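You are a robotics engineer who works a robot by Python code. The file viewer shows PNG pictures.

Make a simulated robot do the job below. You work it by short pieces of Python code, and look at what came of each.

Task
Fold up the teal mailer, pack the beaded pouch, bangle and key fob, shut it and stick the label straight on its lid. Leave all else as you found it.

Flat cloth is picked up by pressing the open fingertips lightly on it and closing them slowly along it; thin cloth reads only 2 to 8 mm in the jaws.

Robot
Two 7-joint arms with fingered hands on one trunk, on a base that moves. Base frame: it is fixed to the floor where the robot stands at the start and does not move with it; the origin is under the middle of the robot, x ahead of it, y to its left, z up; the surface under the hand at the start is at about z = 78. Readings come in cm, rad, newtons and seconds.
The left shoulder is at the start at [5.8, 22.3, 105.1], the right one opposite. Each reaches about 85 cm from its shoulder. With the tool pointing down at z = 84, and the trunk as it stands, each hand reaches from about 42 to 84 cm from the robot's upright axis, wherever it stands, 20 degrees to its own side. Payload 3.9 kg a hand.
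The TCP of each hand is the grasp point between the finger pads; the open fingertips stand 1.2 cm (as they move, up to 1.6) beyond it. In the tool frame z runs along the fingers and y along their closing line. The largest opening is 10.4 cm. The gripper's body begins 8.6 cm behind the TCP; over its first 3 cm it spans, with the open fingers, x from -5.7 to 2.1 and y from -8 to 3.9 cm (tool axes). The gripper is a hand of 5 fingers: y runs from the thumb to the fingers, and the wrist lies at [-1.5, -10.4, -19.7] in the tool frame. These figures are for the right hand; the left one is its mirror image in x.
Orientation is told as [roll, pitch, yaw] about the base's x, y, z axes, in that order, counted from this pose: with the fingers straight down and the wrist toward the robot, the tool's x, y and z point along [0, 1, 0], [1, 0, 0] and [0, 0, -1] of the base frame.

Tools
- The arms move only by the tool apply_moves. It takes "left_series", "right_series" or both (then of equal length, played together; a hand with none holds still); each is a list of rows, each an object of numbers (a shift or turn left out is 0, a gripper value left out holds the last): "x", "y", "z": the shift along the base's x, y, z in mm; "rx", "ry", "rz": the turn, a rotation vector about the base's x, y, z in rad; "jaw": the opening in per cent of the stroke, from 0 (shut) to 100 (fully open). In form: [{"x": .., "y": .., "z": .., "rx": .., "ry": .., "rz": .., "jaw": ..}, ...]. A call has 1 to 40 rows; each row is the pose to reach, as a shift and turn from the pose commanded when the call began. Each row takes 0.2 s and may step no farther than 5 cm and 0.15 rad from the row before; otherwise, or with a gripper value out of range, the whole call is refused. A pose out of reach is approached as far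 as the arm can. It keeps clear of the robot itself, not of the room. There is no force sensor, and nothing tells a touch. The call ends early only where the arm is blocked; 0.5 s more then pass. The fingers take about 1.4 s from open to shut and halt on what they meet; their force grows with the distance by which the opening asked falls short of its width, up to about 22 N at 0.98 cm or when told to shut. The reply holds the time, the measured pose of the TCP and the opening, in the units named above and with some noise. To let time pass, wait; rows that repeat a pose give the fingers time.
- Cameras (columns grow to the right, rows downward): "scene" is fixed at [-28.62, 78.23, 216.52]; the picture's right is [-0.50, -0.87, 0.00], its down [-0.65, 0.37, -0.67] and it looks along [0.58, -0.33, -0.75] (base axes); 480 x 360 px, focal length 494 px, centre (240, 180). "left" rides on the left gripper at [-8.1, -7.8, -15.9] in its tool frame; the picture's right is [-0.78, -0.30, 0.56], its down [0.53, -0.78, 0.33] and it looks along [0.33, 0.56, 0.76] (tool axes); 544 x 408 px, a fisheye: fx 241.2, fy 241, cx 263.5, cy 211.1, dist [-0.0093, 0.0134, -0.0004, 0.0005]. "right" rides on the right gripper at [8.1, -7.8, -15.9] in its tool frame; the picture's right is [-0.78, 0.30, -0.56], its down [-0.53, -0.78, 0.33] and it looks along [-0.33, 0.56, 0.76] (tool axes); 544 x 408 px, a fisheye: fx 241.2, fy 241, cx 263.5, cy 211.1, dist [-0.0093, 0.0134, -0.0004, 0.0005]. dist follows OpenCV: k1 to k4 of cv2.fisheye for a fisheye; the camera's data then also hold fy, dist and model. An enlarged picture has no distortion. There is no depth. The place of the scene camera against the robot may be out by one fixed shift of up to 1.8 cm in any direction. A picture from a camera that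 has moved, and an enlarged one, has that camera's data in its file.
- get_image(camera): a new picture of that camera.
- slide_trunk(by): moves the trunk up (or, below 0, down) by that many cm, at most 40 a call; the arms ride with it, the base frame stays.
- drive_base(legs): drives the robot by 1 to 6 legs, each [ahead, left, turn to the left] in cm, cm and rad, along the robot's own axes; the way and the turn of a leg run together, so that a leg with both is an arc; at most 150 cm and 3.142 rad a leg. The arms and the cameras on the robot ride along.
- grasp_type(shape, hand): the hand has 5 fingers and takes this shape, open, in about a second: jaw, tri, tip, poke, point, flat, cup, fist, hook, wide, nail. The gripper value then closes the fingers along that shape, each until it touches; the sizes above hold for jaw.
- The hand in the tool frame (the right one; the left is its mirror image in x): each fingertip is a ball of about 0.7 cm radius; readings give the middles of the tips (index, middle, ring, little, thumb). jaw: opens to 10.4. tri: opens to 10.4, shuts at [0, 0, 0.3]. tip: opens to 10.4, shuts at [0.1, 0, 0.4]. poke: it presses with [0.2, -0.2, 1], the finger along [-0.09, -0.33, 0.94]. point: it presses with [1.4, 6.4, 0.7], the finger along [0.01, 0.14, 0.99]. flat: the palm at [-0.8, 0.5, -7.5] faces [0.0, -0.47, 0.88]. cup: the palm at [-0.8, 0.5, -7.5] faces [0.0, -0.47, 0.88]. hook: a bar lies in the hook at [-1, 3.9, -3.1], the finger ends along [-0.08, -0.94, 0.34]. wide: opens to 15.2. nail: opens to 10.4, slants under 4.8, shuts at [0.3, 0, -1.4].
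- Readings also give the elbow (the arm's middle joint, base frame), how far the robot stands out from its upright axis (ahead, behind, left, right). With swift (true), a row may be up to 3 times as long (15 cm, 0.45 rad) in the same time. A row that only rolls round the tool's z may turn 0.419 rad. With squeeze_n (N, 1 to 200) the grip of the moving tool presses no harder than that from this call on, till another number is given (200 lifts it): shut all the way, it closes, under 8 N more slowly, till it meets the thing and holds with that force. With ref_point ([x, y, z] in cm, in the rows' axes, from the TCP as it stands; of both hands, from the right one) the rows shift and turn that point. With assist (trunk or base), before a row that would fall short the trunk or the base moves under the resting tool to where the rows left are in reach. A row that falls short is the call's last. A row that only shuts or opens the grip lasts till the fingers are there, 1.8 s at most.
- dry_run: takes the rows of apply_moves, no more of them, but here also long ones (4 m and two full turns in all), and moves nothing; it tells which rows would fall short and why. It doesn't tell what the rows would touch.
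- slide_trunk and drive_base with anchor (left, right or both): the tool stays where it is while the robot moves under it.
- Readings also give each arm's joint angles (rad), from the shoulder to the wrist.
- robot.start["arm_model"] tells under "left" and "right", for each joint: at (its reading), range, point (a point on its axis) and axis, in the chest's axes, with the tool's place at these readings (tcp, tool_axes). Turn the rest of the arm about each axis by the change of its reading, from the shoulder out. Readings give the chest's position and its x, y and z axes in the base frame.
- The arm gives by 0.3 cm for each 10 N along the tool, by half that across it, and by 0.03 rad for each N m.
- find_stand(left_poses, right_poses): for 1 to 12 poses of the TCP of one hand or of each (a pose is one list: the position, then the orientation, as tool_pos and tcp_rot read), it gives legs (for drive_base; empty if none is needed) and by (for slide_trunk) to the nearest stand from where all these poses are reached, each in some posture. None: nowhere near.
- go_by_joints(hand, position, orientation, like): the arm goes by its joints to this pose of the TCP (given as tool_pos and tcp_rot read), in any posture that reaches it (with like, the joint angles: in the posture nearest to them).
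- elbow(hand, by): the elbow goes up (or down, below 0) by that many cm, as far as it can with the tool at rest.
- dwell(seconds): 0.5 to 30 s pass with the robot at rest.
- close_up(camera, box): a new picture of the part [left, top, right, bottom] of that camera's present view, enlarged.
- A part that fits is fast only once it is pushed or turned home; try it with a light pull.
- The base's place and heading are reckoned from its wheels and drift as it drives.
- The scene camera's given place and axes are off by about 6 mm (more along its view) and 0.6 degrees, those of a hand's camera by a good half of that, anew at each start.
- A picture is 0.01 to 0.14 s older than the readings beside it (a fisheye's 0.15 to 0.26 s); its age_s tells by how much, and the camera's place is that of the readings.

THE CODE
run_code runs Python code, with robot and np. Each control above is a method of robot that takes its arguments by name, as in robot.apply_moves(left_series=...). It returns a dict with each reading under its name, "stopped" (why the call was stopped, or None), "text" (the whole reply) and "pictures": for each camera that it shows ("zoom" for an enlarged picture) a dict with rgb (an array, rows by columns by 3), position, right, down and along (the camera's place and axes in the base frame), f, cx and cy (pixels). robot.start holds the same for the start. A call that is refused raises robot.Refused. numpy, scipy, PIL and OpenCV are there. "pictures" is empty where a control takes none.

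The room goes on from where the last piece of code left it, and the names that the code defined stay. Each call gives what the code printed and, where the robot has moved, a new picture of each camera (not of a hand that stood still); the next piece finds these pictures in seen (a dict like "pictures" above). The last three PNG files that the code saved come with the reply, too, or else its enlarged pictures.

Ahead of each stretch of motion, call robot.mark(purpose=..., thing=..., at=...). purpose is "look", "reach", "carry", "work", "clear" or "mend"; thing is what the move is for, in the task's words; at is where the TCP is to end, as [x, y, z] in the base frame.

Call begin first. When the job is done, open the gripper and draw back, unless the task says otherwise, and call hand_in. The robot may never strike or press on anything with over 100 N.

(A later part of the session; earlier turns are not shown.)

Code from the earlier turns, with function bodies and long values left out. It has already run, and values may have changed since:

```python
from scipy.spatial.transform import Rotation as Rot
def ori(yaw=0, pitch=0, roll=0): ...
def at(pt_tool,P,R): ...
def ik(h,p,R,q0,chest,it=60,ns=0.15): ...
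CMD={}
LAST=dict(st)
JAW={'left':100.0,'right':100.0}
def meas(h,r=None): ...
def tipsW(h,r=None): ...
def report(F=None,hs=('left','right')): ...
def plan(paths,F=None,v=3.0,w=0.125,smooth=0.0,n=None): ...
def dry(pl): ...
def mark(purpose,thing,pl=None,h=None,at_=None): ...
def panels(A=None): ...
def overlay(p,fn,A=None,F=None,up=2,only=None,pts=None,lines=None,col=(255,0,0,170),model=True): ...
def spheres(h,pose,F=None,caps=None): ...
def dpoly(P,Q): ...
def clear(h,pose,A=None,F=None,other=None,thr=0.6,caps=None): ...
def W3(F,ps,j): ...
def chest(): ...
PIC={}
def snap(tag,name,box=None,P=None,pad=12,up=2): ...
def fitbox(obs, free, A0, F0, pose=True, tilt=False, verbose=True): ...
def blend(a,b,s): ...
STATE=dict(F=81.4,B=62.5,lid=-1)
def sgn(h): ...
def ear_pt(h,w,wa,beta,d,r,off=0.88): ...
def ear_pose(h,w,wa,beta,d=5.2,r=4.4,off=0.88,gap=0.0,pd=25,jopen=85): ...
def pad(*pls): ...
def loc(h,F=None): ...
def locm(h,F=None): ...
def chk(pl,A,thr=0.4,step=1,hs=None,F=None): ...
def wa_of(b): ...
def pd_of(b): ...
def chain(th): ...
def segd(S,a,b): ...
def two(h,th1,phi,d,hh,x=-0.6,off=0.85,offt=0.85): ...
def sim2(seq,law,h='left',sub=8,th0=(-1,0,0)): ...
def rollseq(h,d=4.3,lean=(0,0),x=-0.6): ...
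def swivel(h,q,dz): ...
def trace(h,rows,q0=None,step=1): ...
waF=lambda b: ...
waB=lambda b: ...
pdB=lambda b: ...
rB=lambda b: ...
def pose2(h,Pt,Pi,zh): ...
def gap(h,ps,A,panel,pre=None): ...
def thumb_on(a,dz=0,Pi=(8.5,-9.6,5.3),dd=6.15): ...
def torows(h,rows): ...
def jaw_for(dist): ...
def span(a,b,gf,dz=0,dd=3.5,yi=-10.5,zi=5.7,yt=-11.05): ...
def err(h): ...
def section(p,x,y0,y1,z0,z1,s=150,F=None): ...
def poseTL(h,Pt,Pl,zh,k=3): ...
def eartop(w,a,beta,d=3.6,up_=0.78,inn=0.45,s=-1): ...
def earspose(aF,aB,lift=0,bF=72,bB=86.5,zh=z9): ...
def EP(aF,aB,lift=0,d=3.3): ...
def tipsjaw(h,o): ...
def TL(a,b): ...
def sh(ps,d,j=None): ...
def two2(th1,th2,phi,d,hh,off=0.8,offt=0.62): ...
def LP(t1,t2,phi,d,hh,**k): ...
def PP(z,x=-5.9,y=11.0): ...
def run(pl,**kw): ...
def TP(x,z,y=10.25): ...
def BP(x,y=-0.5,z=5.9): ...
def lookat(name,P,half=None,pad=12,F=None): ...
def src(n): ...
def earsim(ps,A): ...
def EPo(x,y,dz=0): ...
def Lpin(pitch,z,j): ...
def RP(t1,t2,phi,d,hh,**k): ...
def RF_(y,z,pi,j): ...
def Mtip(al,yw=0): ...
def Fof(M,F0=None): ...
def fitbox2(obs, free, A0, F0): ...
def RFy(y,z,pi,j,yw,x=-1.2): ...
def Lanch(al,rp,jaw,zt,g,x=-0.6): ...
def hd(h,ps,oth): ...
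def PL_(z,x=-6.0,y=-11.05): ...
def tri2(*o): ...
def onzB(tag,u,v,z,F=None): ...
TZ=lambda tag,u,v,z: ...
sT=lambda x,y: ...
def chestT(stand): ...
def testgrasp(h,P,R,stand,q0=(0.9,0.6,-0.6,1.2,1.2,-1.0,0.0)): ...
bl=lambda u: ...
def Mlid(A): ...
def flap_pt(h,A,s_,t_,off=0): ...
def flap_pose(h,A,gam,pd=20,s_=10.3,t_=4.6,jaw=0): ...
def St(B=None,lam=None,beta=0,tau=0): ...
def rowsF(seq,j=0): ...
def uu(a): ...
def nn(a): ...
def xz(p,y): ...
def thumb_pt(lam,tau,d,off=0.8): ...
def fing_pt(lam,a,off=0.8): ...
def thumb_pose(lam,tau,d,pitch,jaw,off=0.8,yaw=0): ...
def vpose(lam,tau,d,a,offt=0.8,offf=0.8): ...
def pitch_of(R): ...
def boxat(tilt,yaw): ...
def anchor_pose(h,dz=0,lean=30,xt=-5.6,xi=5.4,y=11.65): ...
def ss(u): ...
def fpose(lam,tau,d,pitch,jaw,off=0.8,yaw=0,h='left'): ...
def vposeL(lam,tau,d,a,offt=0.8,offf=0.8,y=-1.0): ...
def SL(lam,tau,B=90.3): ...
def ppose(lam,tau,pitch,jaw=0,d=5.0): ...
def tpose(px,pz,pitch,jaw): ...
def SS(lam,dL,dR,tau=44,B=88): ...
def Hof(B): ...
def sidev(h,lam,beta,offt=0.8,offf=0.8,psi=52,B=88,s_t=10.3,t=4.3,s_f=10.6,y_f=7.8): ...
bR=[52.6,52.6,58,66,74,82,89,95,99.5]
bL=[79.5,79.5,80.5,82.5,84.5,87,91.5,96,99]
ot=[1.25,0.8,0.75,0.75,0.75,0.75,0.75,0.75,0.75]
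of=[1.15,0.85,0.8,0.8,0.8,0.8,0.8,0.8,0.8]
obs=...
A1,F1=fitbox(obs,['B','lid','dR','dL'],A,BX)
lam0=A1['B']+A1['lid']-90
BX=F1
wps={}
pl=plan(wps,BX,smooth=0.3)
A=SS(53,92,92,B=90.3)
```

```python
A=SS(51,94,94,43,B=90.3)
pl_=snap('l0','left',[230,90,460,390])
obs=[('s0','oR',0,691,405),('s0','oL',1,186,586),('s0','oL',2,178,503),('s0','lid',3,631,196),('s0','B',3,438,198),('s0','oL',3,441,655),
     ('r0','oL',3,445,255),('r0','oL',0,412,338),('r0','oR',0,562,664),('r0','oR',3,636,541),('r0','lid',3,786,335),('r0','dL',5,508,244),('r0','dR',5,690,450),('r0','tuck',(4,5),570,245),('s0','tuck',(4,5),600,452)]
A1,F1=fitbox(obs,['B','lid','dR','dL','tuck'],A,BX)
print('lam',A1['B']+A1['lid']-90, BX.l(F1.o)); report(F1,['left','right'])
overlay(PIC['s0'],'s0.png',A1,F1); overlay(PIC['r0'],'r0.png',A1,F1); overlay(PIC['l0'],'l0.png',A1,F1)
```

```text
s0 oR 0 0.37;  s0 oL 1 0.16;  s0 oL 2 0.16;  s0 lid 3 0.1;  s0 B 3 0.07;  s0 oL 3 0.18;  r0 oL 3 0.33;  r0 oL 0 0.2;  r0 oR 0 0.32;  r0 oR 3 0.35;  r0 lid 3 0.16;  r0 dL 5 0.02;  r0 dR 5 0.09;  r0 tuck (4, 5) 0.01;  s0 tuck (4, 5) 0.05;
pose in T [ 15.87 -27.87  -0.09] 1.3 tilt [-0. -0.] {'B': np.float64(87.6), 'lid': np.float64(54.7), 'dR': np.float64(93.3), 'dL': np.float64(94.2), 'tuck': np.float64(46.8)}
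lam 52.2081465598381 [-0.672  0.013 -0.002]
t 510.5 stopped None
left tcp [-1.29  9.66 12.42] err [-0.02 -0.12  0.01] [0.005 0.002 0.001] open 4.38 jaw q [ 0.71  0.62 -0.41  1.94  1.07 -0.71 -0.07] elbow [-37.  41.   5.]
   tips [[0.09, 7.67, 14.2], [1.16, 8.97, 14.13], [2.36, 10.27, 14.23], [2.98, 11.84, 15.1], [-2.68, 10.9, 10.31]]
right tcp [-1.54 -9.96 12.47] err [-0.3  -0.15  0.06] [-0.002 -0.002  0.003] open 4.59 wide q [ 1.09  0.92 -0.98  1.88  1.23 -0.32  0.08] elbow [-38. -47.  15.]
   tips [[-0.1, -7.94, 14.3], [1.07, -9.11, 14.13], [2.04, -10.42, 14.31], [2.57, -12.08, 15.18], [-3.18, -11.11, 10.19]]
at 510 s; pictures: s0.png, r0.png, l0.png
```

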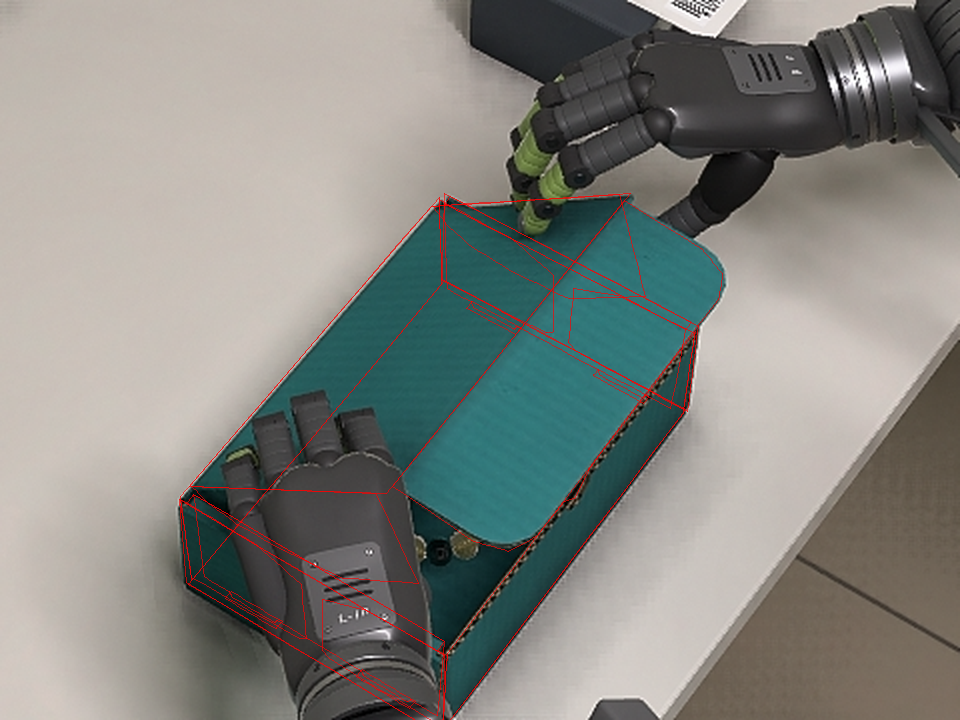

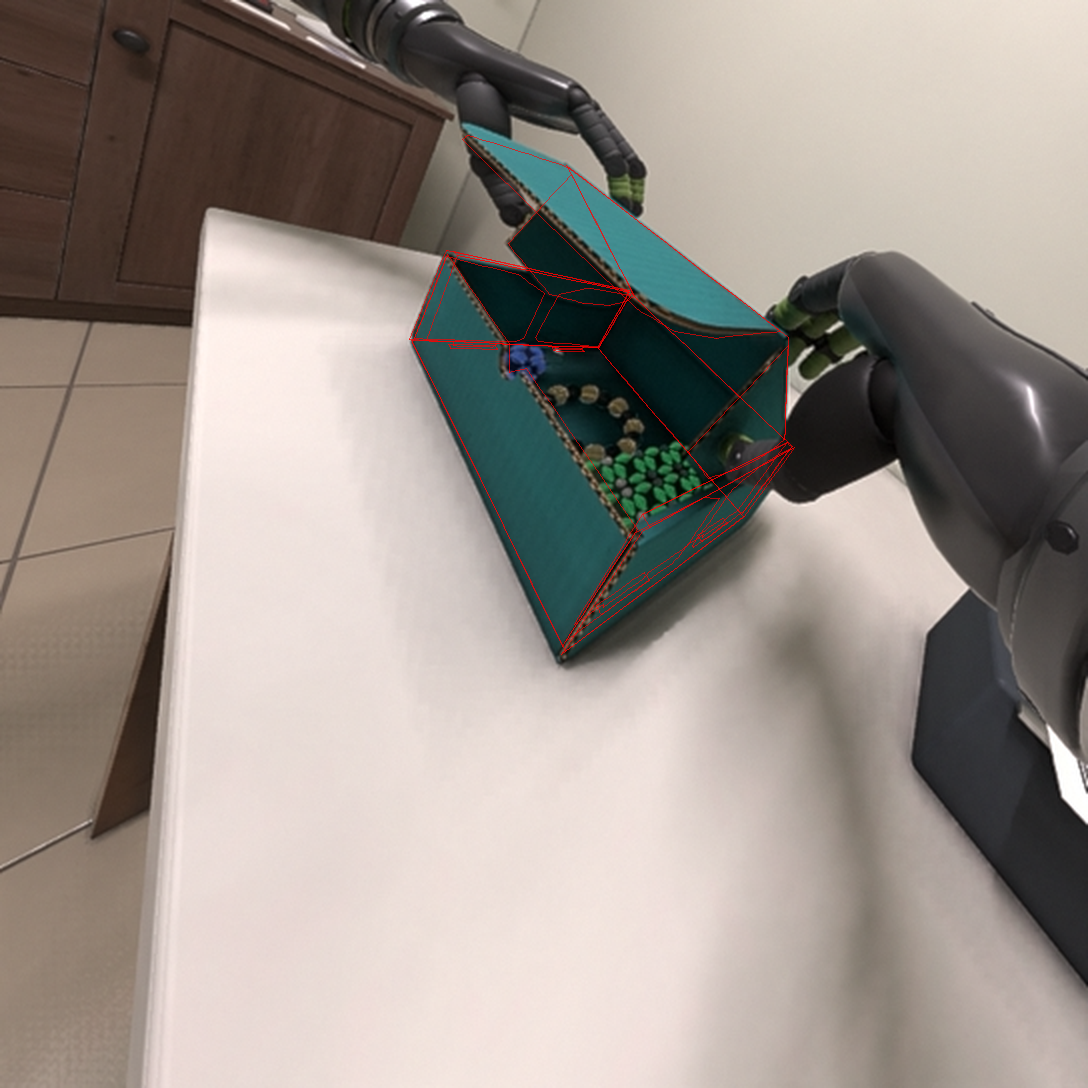

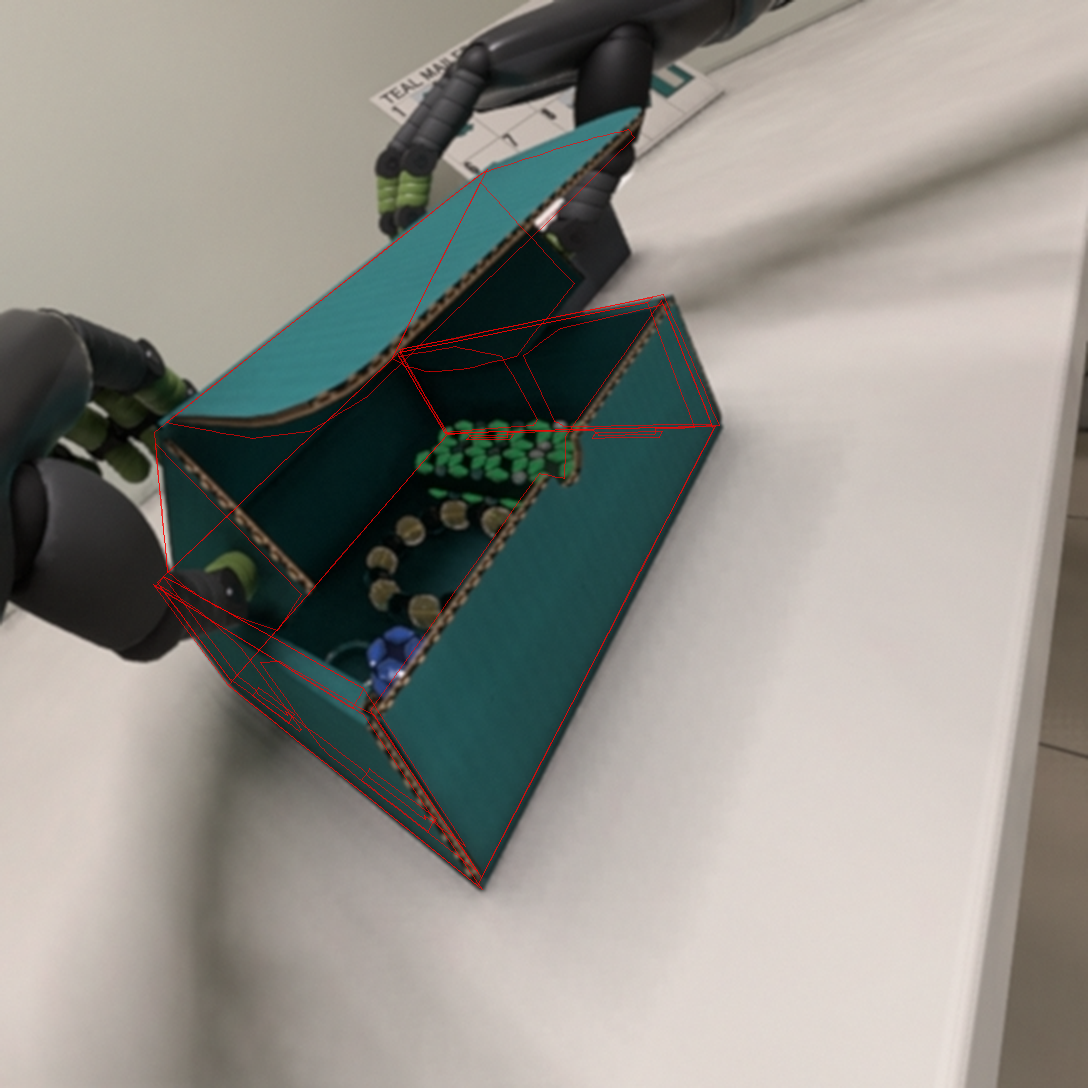

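```python
BX=F1; STATE.update(B=87.6,lid=54.7,dL=90,dR=90,tuck=45)
HH=Hof(87.8); YT=0.0
def SL(lam,tau,B=87.8): return St(B=B,lam=lam,beta=89,tau=tau)
VS=[(52,45,5.6,2.6),(53,60,5.45,2.7),(54,75,5.3,2.9),(55,90,5.2,3.1),(57,105,5.1,3.4),(66,105,5.05,3.5)]
VR=[W3(BX,vpose(*a)[:2],vpose(*a)[2]) for a in VS]
q=np.array([1.82,0.26,-1.29,1.53,1.15,-1.78,1.31])
lw=(*meas('left'),JAW['left'])
for a,x in zip(VS,VR):
    for k in range(3): q,e,P=ik('right',x[0],x[1],q,chest(),it=14,ns=0.1)
    print(a,np.round(BX.l(x[0]),1),round(pitch_of(BX.R.T@x[1])),round(x[2]),round(e,2),q.round(2),clear('right',x,SL(a[0],a[1]),other=lw,thr=0.7))
rng=np.random.default_rng(0); res=[]; A=SL(52,45); PN=panels(A); SPH_R=[spheres('right',x,BX) for x in (VR[0],VR[3],VR[5])]
shL=BX.l(ik('left',*meas('left'),np.array(LAST['left_joint angles']),chest(),it=1)[2][1]); print('shoulder',shL.round(1))
for k in range(900):
    yaw=rng.uniform(-105,-40); pit=rng.uniform(0,60); rol=rng.uniform(-50,50); jaw=rng.choice([0,30,60,100]); yb=rng.uniform(0,5)
    R=ori(yaw,pit,rol); ps=at(tipsjaw('left',jaw*0.104)[0],[8.62,yb,6.3],R); x=W3(BX,ps,jaw)
    wr=ps[0]+R@np.array([1.5,-10.4,-19.7]); dist=np.linalg.norm(wr-shL)
    if dist>59.5: continue
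    N,P,r=spheres('left',x,BX); m=np.array([n!='f0d' for n in N])
    c=min(min((dpoly(P[m],PN[n])-r[m]-0.09).min() for n in ('lid','B','oL','sL','dL','tuck')),(P[:,2]-r).min())
    c0=min((dpoly(P[~m],PN[n])-r[~m]-0.09).min() for n in ('lid','B'))
    ch=min((np.linalg.norm(P[:,None]-P2,axis=-1)-r[:,None]-r2).min() for _,P2,r2 in SPH_R)
    res.append((min(c,1.0)+min(ch,4)*0.25+min(c0+0.1,0)*3-0.12*yb-0.04*max(dist-55,0),round(yaw),round(pit),round(rol),jaw,round(yb,1),round(dist),round(c,2),round(c0,2),round(ch,1)))
res.sort(reverse=True)
for x in res[:14]: print(np.round(x,2).tolist())
```

```text
(52, 45, 5.6, 2.6) [-5.1 -0.  16. ] -7 65 0.0 [ 1.84  0.29 -1.41  1.61  1.17 -1.61  1.25] ['lid:f1d -0.1', 'tuck:td -0.1']
(53, 60, 5.45, 2.7) [-5.1 -0.  15.1] 4 63 0.0 [ 1.87  0.34 -1.51  1.78  1.01 -1.53  1.41] ['lid:f1d -0.1', 'tuck:td -0.1']
(54, 75, 5.3, 2.9) [-4.9 -0.  14.2] 13 59 0.0 [ 1.87  0.35 -1.6   1.89  0.81 -1.51  1.55] ['lid:f1d -0.1', 'tuck:td -0.1']
(55, 90, 5.2, 3.1) [-4.5 -0.  13.4] 23 55 0.0 [ 1.83  0.36 -1.66  1.98  0.59 -1.54  1.66] ['lid:f1d -0.1', 'tuck:td -0.1']
(57, 105, 5.1, 3.4) [-4.  -0.  12.5] 32 49 0.0 [ 1.76  0.35 -1.72  2.02  0.33 -1.59  1.72] ['lid:f1d -0.1', 'tuck:td -0.1']
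(66, 105, 5.05, 3.5) [-4.7 -0.  10.6] 40 49 0.0 [ 1.63  0.35 -1.75  2.06  0.05 -1.67  1.74] ['lid:f1d -0.1', 'tuck:td -0.1']
shoulder [-53.1  23.3  27.4]
[0.35, -95.0, 7.0, -33.0, 100.0, 2.1, 56.0, -0.07, -0.19, 7.1]
[0.32, -76.0, 1.0, -4.0, 100.0, 2.5, 59.0, -0.01, -0.17, 7.3]
[0.28, -102.0, 11.0, -41.0, 100.0, 1.7, 57.0, -0.24, -0.17, 7.4]
[0.23, -66.0, 1.0, -8.0, 100.0, 2.8, 55.0, -0.07, -0.22, 6.5]
[0.2, -44.0, 12.0, 30.0, 0.0, 2.0, 58.0, -0.42, -0.01, 6.0]
[0.18, -95.0, 7.0, -42.0, 100.0, 2.7, 54.0, -0.14, -0.22, 6.8]
[0.16, -50.0, 6.0, 18.0, 0.0, 2.5, 59.0, -0.38, -0.01, 4.8]
[0.15, -88.0, 15.0, -30.0, 100.0, 2.2, 55.0, -0.21, -0.22, 7.5]
[0.12, -68.0, 6.0, -11.0, 100.0, 2.4, 54.0, -0.14, -0.25, 6.5]
[0.07, -59.0, 0.0, -6.0, 100.0, 3.6, 54.0, -0.09, -0.24, 5.8]
[0.05, -42.0, 4.0, 26.0, 0.0, 1.1, 59.0, -0.34, -0.01, 2.8]
[0.03, -97.0, 4.0, -43.0, 100.0, 4.3, 54.0, -0.08, -0.22, 7.8]
[0.01, -66.0, 12.0, 11.0, 100.0, 0.6, 59.0, -0.41, -0.22, 7.1]
[-0.0, -59.0, 11.0, 20.0, 100.0, 2.6, 59.0, -0.16, -0.22, 8.2]
at 510 s; pictures: none, as the robot has not moved
```

```python
res=[]; cl=loc('left',BX)
def stop_pt(lam,s=1.3,off=0.8,y=2.0): return xz(HH+s*uu(lam)+off*nn(lam),y)
for k in range(1500):
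    yaw=rng.uniform(-105,-35); pit=rng.uniform(0,60); rol=rng.uniform(-40,40); jaw=rng.choice([30,60,100]); yb=rng.uniform(0,3)
    R=ori(yaw,pit,rol); ps=at(tipsjaw('left',jaw*0.104)[0],stop_pt(52,y=yb),R); x=W3(BX,ps,jaw)
    wr=ps[0]+R@np.array([1.5,-10.4,-19.7]); dist=np.linalg.norm(wr-shL)
    if dist>58: continue
    N,P,r=spheres('left',x,BX); m=np.array([n!='f0d' for n in N])
    c=min(min((dpoly(P[m],PN[n])-r[m]-0.09).min() for n in ('lid','B','oL','sL','dL','tuck')),(P[:,2]-r).min())
    c0=min((dpoly(P[~m],PN[n])-r[~m]-0.09).min() for n in ('lid','B'))
    ch=min((np.linalg.norm(P[:,None]-P2,axis=-1)-r[:,None]-r2).min() for _,P2,r2 in SPH_R)
    ang=np.degrees(Rot.from_matrix(R@cl[1].T).magnitude()); cd=R.T@(-xz(nn(52),0))
    res.append((min(c,0.8)+min(ch,4)*0.25+min(c0+0.1,0)*3-0.12*yb-0.04*max(dist-54,0)-0.006*ang+min(-cd[1]-0.25,0),round(yaw),round(pit),round(rol),jaw,round(yb,1),round(dist),round(c,2),round(c0,2),round(ch,1),round(ang),*np.round(cd,2)))
res.sort(reverse=True)
for x in res[:14]: print(np.round(x,2).tolist())
```

```text
[1.16, -102.0, 1.0, -32.0, 100.0, 1.7, 57.0, 0.8, -0.09, 5.2, 51.0, -0.57, -0.23, 0.79]
[1.15, -41.0, 10.0, 38.0, 100.0, 1.7, 57.0, 0.84, -0.09, 5.6, 50.0, -0.69, -0.22, 0.69]
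[1.13, -73.0, 8.0, -7.0, 100.0, 2.2, 55.0, 0.68, -0.09, 5.7, 43.0, -0.55, -0.36, 0.75]
[1.11, -70.0, 12.0, -4.0, 100.0, 2.2, 55.0, 0.64, -0.09, 6.0, 40.0, -0.56, -0.4, 0.73]
[1.11, -76.0, 18.0, -3.0, 100.0, 2.6, 57.0, 0.76, -0.09, 7.2, 39.0, -0.57, -0.42, 0.7]
[1.08, -98.0, 1.0, -37.0, 100.0, 2.9, 55.0, 0.73, -0.09, 5.5, 47.0, -0.53, -0.31, 0.79]
[1.08, -40.0, 2.0, 32.0, 100.0, 1.9, 57.0, 0.86, -0.09, 5.5, 52.0, -0.6, -0.2, 0.77]
[1.07, -71.0, 22.0, 2.0, 100.0, 2.5, 56.0, 0.66, -0.09, 7.1, 36.0, -0.6, -0.47, 0.65]
[1.05, -88.0, 1.0, -15.0, 100.0, 1.8, 58.0, 0.83, -0.09, 5.7, 52.0, -0.59, -0.19, 0.79]
[1.01, -65.0, 24.0, 10.0, 100.0, 2.4, 56.0, 0.59, -0.09, 7.0, 37.0, -0.65, -0.45, 0.62]
[1.0, -51.0, 0.0, 15.0, 100.0, 1.2, 56.0, 0.52, -0.09, 4.7, 50.0, -0.57, -0.25, 0.79]
[0.99, -46.0, 5.0, 15.0, 100.0, 2.3, 53.0, 0.53, -0.09, 5.0, 43.0, -0.55, -0.36, 0.75]
[0.91, -87.0, 22.0, -23.0, 100.0, 2.8, 55.0, 0.5, -0.09, 7.4, 34.0, -0.44, -0.54, 0.72]
[0.88, -43.0, 25.0, 29.0, 100.0, 2.8, 52.0, 0.42, -0.09, 6.5, 36.0, -0.72, -0.45, 0.52]
at 510 s; pictures: none, as the robot has not moved
```

```python
cr=loc('right',BX); cl=loc('left',BX)
v0=vpose(52,45,5.55,2.6,1.25,0.78)
tpR=[cr[0]+cr[1]@t for t in tipsjaw('right',JAW['right']*0.104)]
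w1=pose2('right',tpR[4]+[-0.1,-2.0,0.3],tpR[0]+[0.7,-0.3,1.1],cr[1][:,2])
wp=[w1+(1.0,),(w1[0]+[-0.6,-1.0,4.2],blend(cr,v0,0.3)[1],62,2.2),(v0[0]+[0.3,-6.0,4.0],blend(cr,v0,0.75)[1],66,2.5),(v0[0]+[0.1,-0.8,1.9],v0[1],v0[2],2.2),v0+(0.9,)]
pl=plan({'right':wp},BX,smooth=0.45); N=len(pl['right'])
tpL=[cl[0]+cl[1]@t for t in tipsjaw('left',JAW['left']*0.104)]
l1=pose2('left',tpL[4]+[0,0.62,0],tpL[0]+[-0.05,0,-0.1],cl[1][:,2])
pl['left']=[W3(BX,blend(cl,l1,min(1,(i+1)/2)),JAW['left']+(l1[2]-JAW['left'])*min(1,(i+1)/2)) for i in range(N)]
print(N,JAW['left'],l1[2],v0[2]); chk(pl,SL(52,45),thr=0.6,hs=['right']); q=trace('right',pl['right'],step=3); r_=dry(pl)
```

```text
15 44.047109061133426 46.633973392602066 66.03733922932821
0 right ['lid:f0d 0.5', 'dR:td 0.3']
13 right ['lid:f1d 0.2']
14 right ['lid:f1d -0.2', 'tuck:td 0.4']
0 0.0 [ 1.15  0.92 -1.02  1.85  1.34 -0.34 -0.02] el [-37. -47.  16.] wr [-14. -27.  20.] 41.0
3 0.0 [ 1.3   0.91 -1.01  1.92  1.09 -0.68  0.43] el [-35. -47.  19.] wr [-15. -25.  27.] 39.0
6 0.0 [ 1.51  0.73 -1.05  1.94  1.   -1.21  0.81] el [-30. -43.  22.] wr [-16. -18.  34.] 39.0
9 0.0 [ 1.73  0.48 -1.18  1.77  1.1  -1.58  1.05] el [-25. -36.  28.] wr [-15.  -9.  39.] 43.0
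12 0.0 [ 1.84  0.28 -1.36  1.55  1.22 -1.65  1.19] el [-23. -29.  31.] wr [-12.  -2.  39.] 48.0
14 0.0 [ 1.86  0.28 -1.42  1.55  1.25 -1.6   1.22] el [-23. -29.  32.] wr [-12.  -2.  37.] 48.0
dry 15 every row is in reach
left fingertips at the last pose, as now bent (base frame): [[47.7, 35.7, 91.9], [48.3, 37.3, 92.0], [48.8, 39.0, 92.2], [48.8, 40.5, 93.2], [43.8, 37.9, 88.4]]
right fingertips at the last pose, as now bent (base frame): [[48.8, 28.2, 93.5], [49.5, 26.7, 93.5], [50.3, 25.3, 93.9], [51.3, 24.1, 95.0], [43.6, 25.1, 94.6]]
at 510 s; pictures: scene
```

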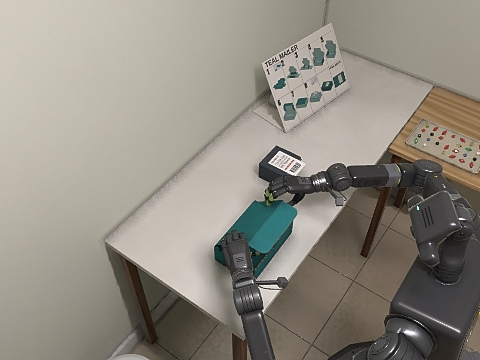

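```python
mark('reach','lid and tuck flap of the teal mailer',pl,'right')
r=run(pl); report(BX,['left','right'])
p=snap('s0','scene',[205,170,315,280]); pr_=snap('r0','right'); pl_=snap('l0','left',[230,60,460,390])
A=SL(52,45)
overlay(PIC['s0'],'s0.png',A,BX); overlay(PIC['r0'],'r0.png',A,BX); overlay(PIC['l0'],'l0.png',A,BX)
```

```text
t 514.6 stopped None
left tcp [-1.35 10.03 12.51] err [-0.06 -0.04  0.12] [0.002 0.    0.003] open 4.65 jaw q [ 0.77  0.65 -0.45  1.92  1.13 -0.76 -0.14] elbow [-36.  42.   6.]
   tips [[-0.05, 7.98, 14.19], [1.3, 8.99, 14.19], [2.29, 10.25, 14.41], [3.04, 11.72, 15.43], [-2.71, 11.5, 10.47]]
right tcp [-5.41 -0.11 16.37] err [-0.27 -0.11  0.13] [ 0.003 -0.003  0.006] open 6.77 wide q [ 1.73  0.26 -1.23  1.58  1.1  -1.75  1.17] elbow [-22. -29.  28.]
   tips [[-1.44, 0.5, 15.26], [-1.4, -1.14, 15.23], [-1.17, -2.8, 15.61], [-1.03, -4.33, 16.8], [-9.64, -0.17, 16.86]]
at 515 s; pictures: scene, right, left, s0.png, r0.png, l0.png
```

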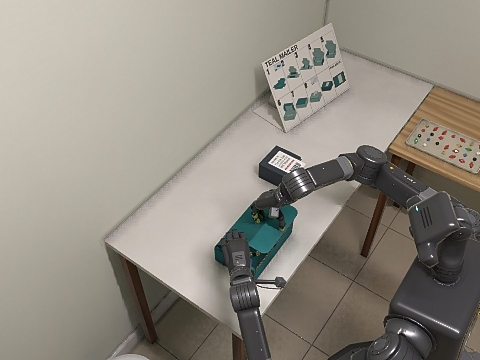

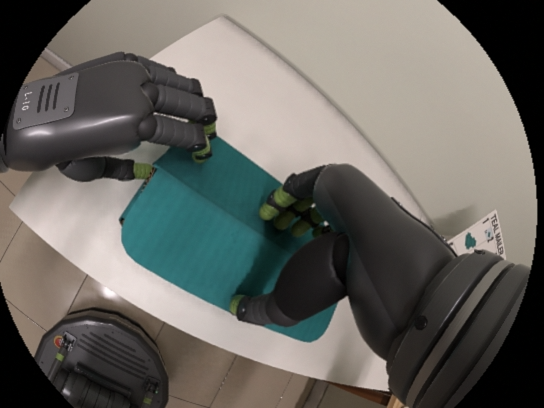

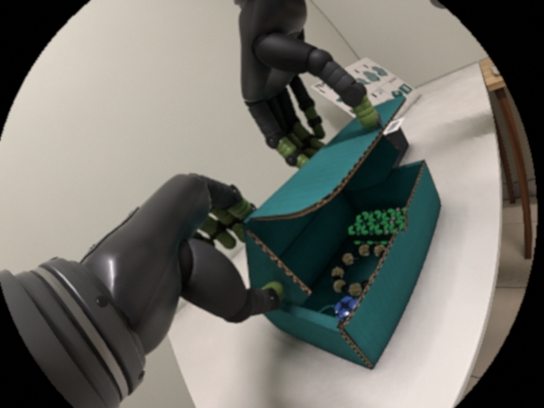

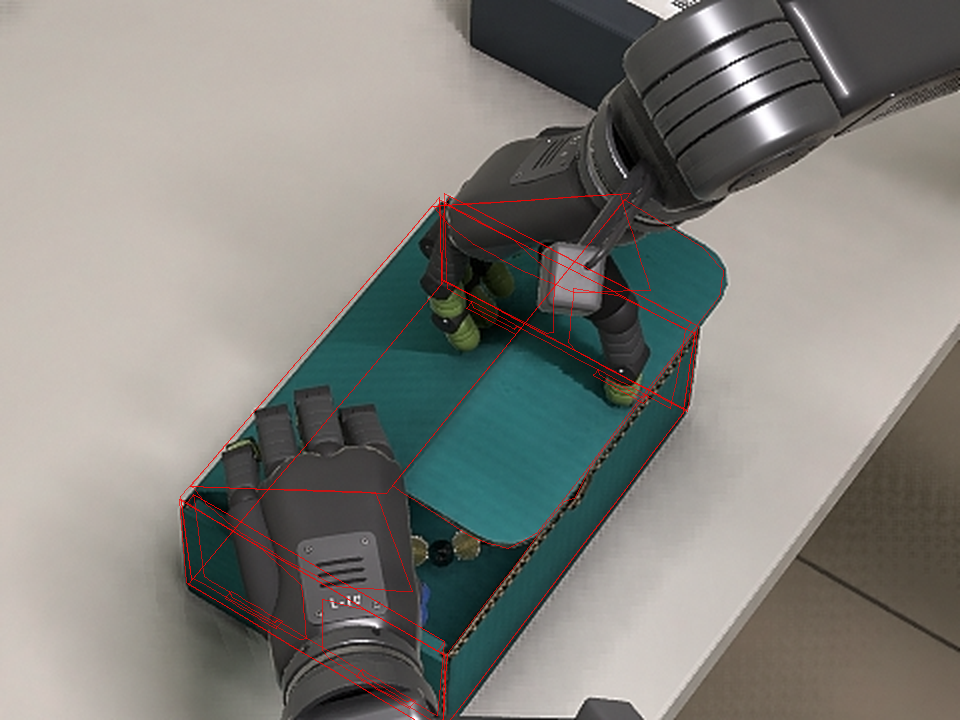

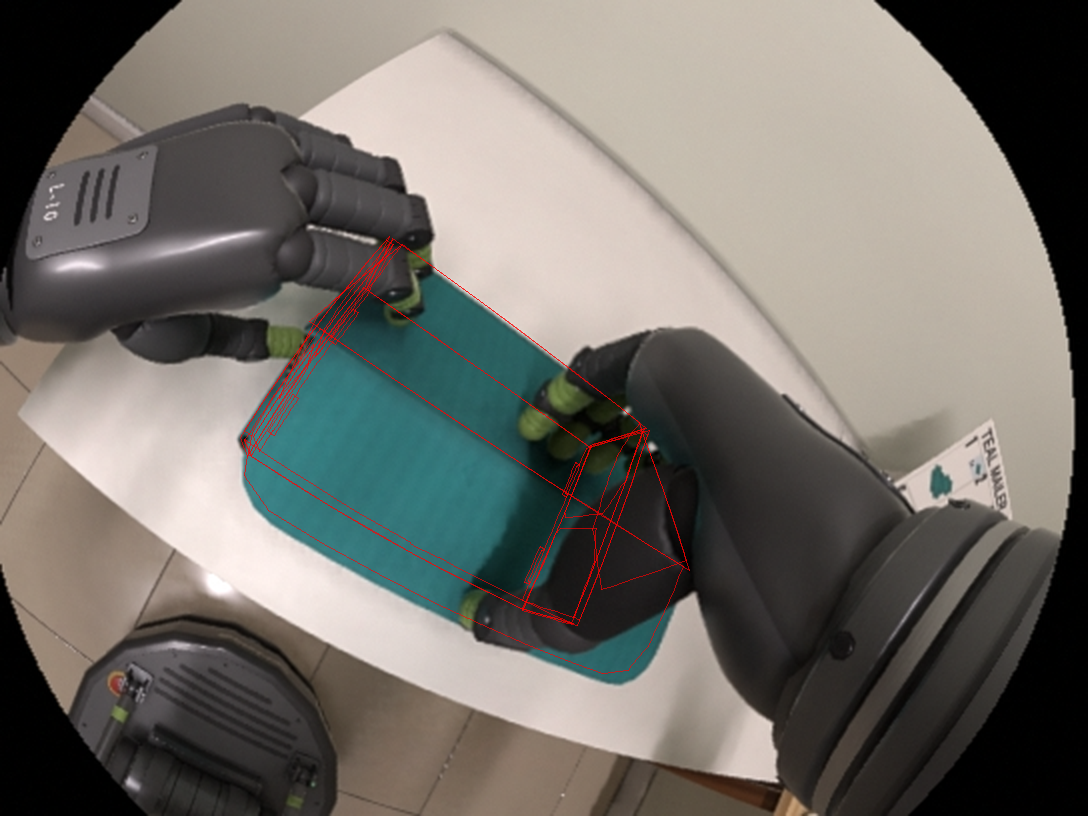

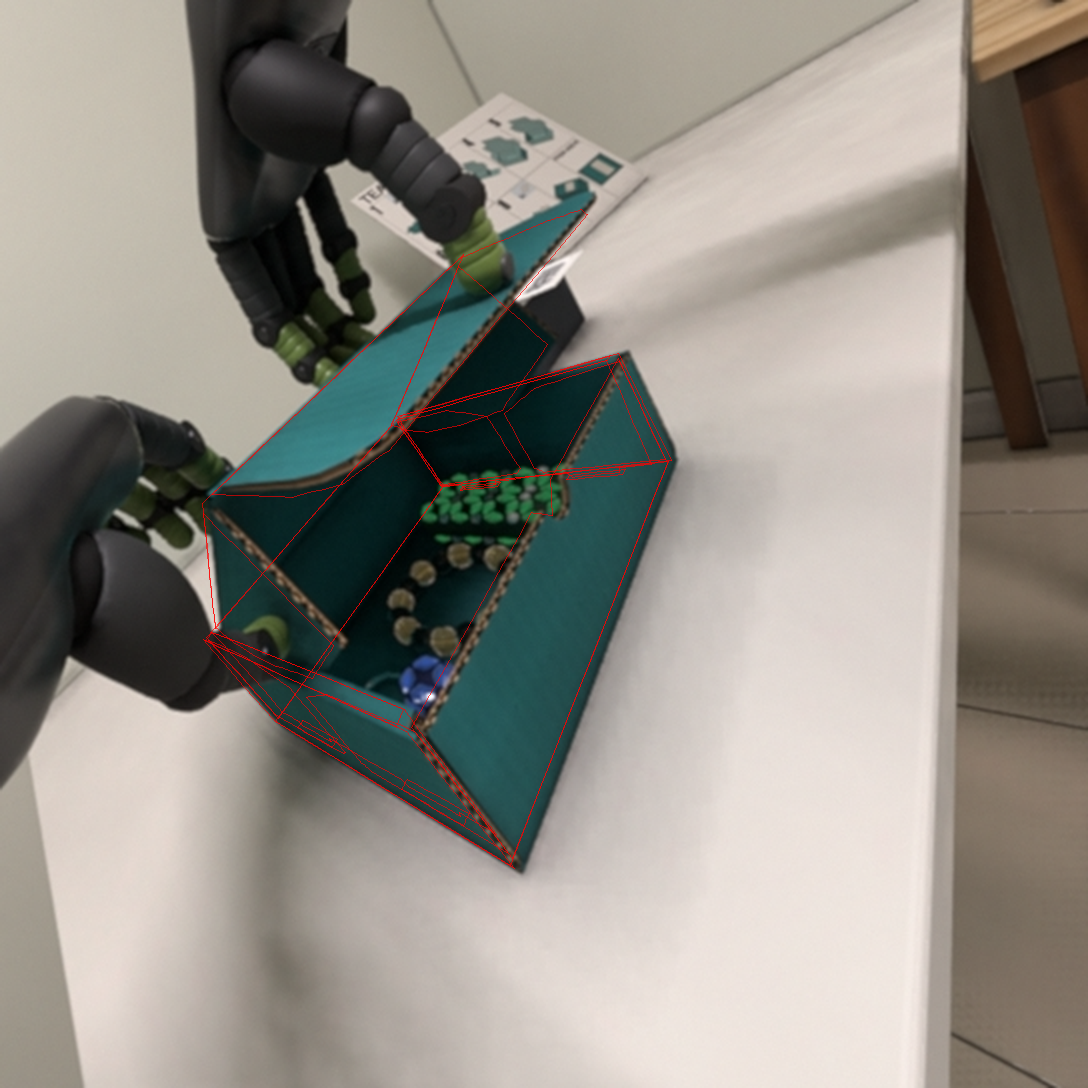

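```python
A=SL(52,45,88.5)
obs=[('s0','oR',0,691,405),('s0','oL',1,186,586),('s0','oL',2,179,503),('s0','B',3,441,203),('s0','oL',3,442,657),('s0','tuck',(4,5),600,455),
     ('l0','oL',0,521,872),('l0','oR',0,676,460),('l0','oR',3,627,353),('l0','oL',3,418,728),('l0','lid',2,206,500),('l0','dL',5,343,642),('l0','dR',5,555,340),('l0','tuck',(4,5),470,352),('r0','oL',3,239,439),('r0','lid',2,326,336),('r0','tuck',(4,5),370,582)]
A1,F1=fitbox(obs,['B','lid','dR','dL','tuck'],A,BX)
print('lam',A1['B']+A1['lid']-90, BX.l(F1.o)); BX=F1; report(BX,['left','right'])
LAM=A1['B']+A1['lid']-90; BB=A1['B']; HH=Hof(BB)
cl=loc('left',BX)
Rs=ori(-71,19,1)
def stop_pose(lam,off=0.8,s=1.3,y=2.2): return at(tipsjaw('left',10.4)[0],stop_pt(lam,s,off,y),Rs)+(100,)
tpL=[cl[0]+cl[1]@t for t in tipsjaw('left',JAW['left']*0.104)]
w1=pose2('left',tpL[4]+[0.3,2.4,0.3],tpL[0]+[0.9,0,0.9],cl[1][:,2]); e=stop_pose(LAM)
mid=at(tipsjaw('left',9.4)[0],stop_pt(LAM,5.5,2.4,5.5),blend(cl,e,0.65)[1])+(90,)
wp=[w1+(1.0,),mid+(1.8,),stop_pose(LAM,1.7)+(1.6,),stop_pose(LAM,0.78)+(0.6,)]
pl=plan({'left':wp},BX,smooth=0.4); print(len(pl['left'])); chk(pl,SL(LAM,45,BB),thr=0.55); q=trace('left',pl['left'],step=3); r_=dry(pl)
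```

```text
s0 oR 0 0.32;  s0 oL 1 0.18;  s0 oL 2 0.19;  s0 B 3 0.25;  s0 oL 3 0.3;  s0 tuck (4, 5) 0.1;  l0 oL 0 0.09;  l0 oR 0 0.09;  l0 oR 3 0.25;  l0 oL 3 0.23;  l0 lid 2 0.06;  l0 dL 5 0.02;  l0 dR 5 0.08;  l0 tuck (4, 5) 0.04;  r0 oL 3 0.09;  r0 lid 2 0.78;  r0 tuck (4, 5) 0.14;
pose in T [ 15.76 -27.92  -0.09] 1.5 tilt [0. 0.] {'B': np.float64(88.9), 'lid': np.float64(53.1), 'dR': np.float64(86.5), 'dL': np.float64(90.6), 'tuck': np.float64(43.2)}
lam 51.921922819571165 [-0.115 -0.055 -0.002]
t 514.6 stopped None
left tcp [-1.2  10.09 12.51] err [-0.06 -0.04  0.12] [0.002 0.    0.003] open 4.65 jaw q [ 0.77  0.65 -0.45  1.92  1.13 -0.76 -0.14] elbow [-36.  42.   6.]
   tips [[0.09, 8.03, 14.2], [1.44, 9.04, 14.19], [2.43, 10.3, 14.41], [3.19, 11.76, 15.43], [-2.56, 11.56, 10.47]]
right tcp [-5.29 -0.04 16.37] err [-0.27 -0.11  0.13] [ 0.003 -0.003  0.006] open 6.77 wide q [ 1.73  0.26 -1.23  1.58  1.1  -1.75  1.17] elbow [-22. -28.  28.]
   tips [[-1.33, 0.56, 15.27], [-1.29, -1.08, 15.23], [-1.06, -2.74, 15.62], [-0.93, -4.27, 16.81], [-9.52, -0.08, 16.86]]
10
0 left ['lid:f0d 0.5']
8 left ['lid:f0d 0.2']
9 left ['lid:f0d -0.1']
0 0.0 [ 0.82  0.67 -0.47  1.89  1.21 -0.79 -0.21] el [-35.  43.   8.] wr [-13.  27.  22.] 40.0
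3 0.0 [ 1.04  0.61 -0.58  1.58  1.47 -1.01 -0.54] el [-30.  41.  11.] wr [-6. 27. 23.] 47.0
6 0.0 [ 1.21  0.45 -0.67  1.23  1.55 -1.17 -0.78] el [-26.  36.  14.] wr [ 1. 25. 23.] 54.0
9 0.0 [ 1.24  0.41 -0.7   1.14  1.56 -1.2  -0.84] el [-25.  35.  14.] wr [ 2. 24. 22.] 55.0
dry 10 every row is in reach
left fingertips at the last pose, as now bent (base frame): [[54.6, 35.8, 85.6], [55.9, 36.8, 85.7], [57.1, 38.0, 86.0], [57.9, 39.1, 87.2], [51.2, 40.2, 83.9]]
at 515 s; pictures: scene
```

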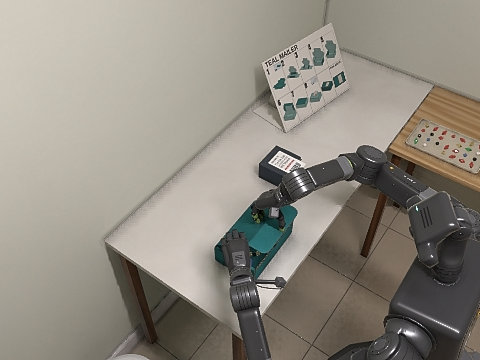

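```python
mark('reach','back edge of the teal mailer, to steady it',pl,'left')
r=run(pl); report(BX,['left','right'])
p=snap('s0','scene',[205,170,315,280]); pr_=snap('r0','right'); pl_=snap('l0','left')
A=SL(LAM,44,BB)
overlay(PIC['s0'],'s0.png',A,BX); overlay(PIC['r0'],'r0.png',A,BX); overlay(PIC['l0'],'l0.png',A,BX)
```

```text
t 517.0 stopped None
left tcp [5.94 7.64 6.89] err [ 0.02 -0.15 -0.14] [-0.    -0.    -0.003] open 9.95 jaw q [ 1.23  0.4  -0.68  1.15  1.53 -1.22 -0.83] elbow [-25.  34.  14.]
   tips [[7.07, 2.13, 8.43], [8.77, 2.57, 8.45], [10.31, 3.09, 8.73], [11.57, 4.43, 10.62], [4.16, 12.83, 4.8]]
right tcp [-5.29 -0.02 16.32] err [-0.27 -0.09  0.08] [ 0.003 -0.002  0.006] open 6.77 wide q [ 1.73  0.26 -1.23  1.59  1.1  -1.75  1.17] elbow [-22. -28.  28.]
   tips [[-1.32, 0.58, 15.21], [-1.32, -1.11, 15.29], [-1.05, -2.72, 15.56], [-0.92, -4.25, 16.75], [-9.51, -0.07, 16.81]]
at 517 s; pictures: scene, left, s0.png, r0.png, l0.png
```

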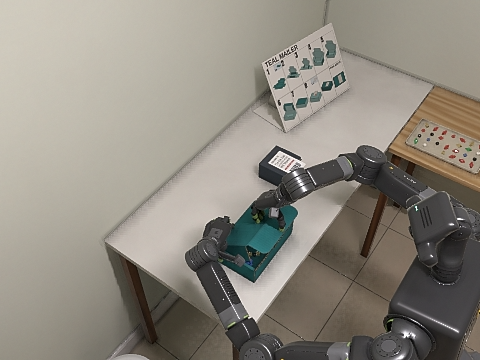

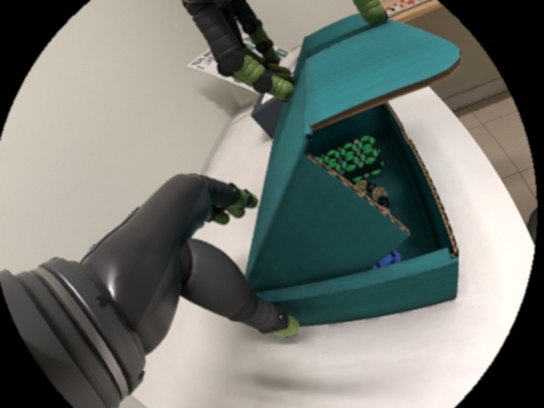

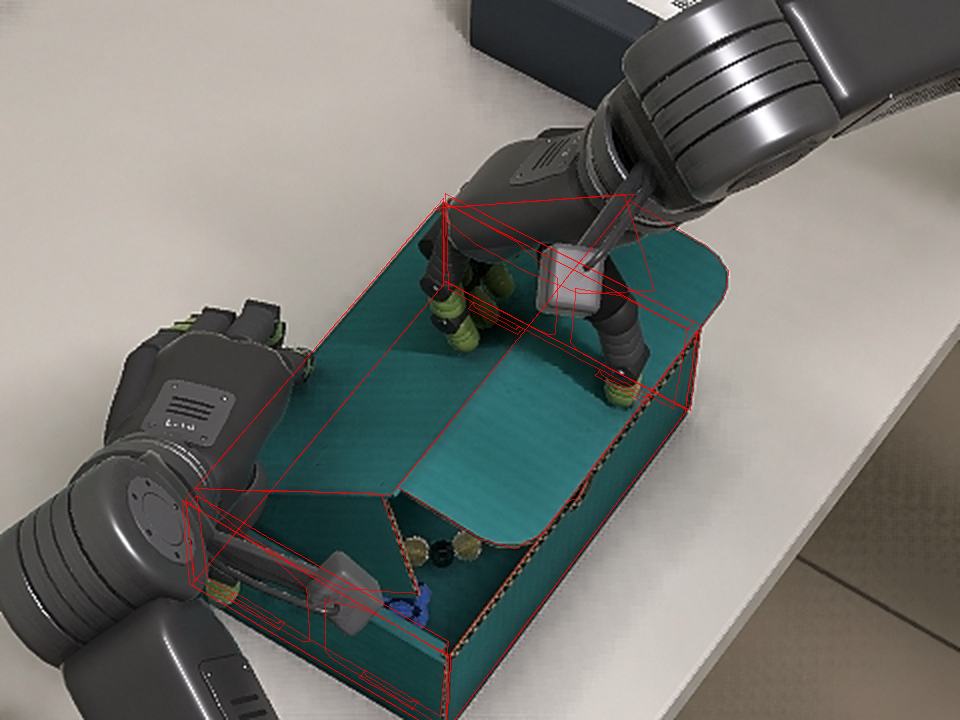

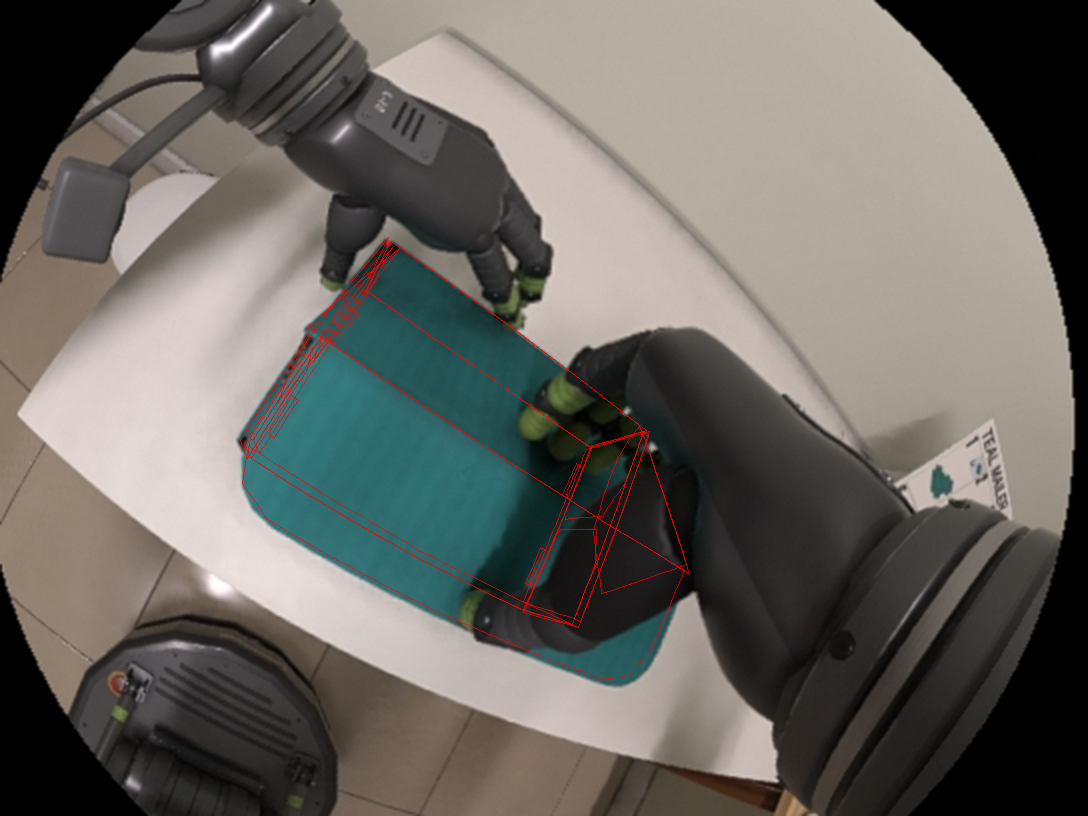

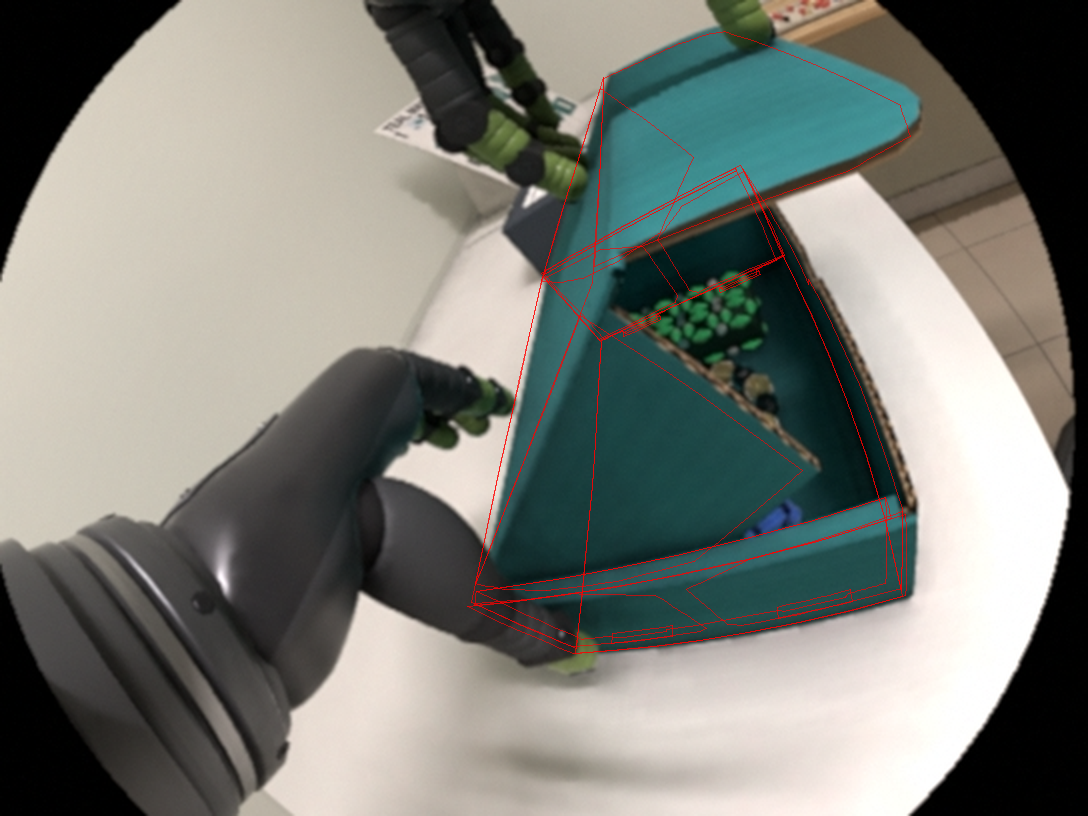

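```python
p=snap('l1','left',[225,165,295,235]); overlay(p,'l1.png',SL(LAM,44,BB),BX,pts=[BX.l(np.array(tipsW('left')[0]))])
p=snap('r1','right',[220,120,300,200]); overlay(p,'r1.png',SL(LAM,44,BB),BX,pts=[BX.l(np.array(tipsW('left')[0]))])
p=snap('l2','left',[330,0,420,60]); overlay(p,'l2.png',SL(LAM,44,BB),BX,pts=[BX.l(np.array(tipsW('right')[4]))])
```

```text
at 517 s; pictures: l1.png, r1.png, l2.png
```

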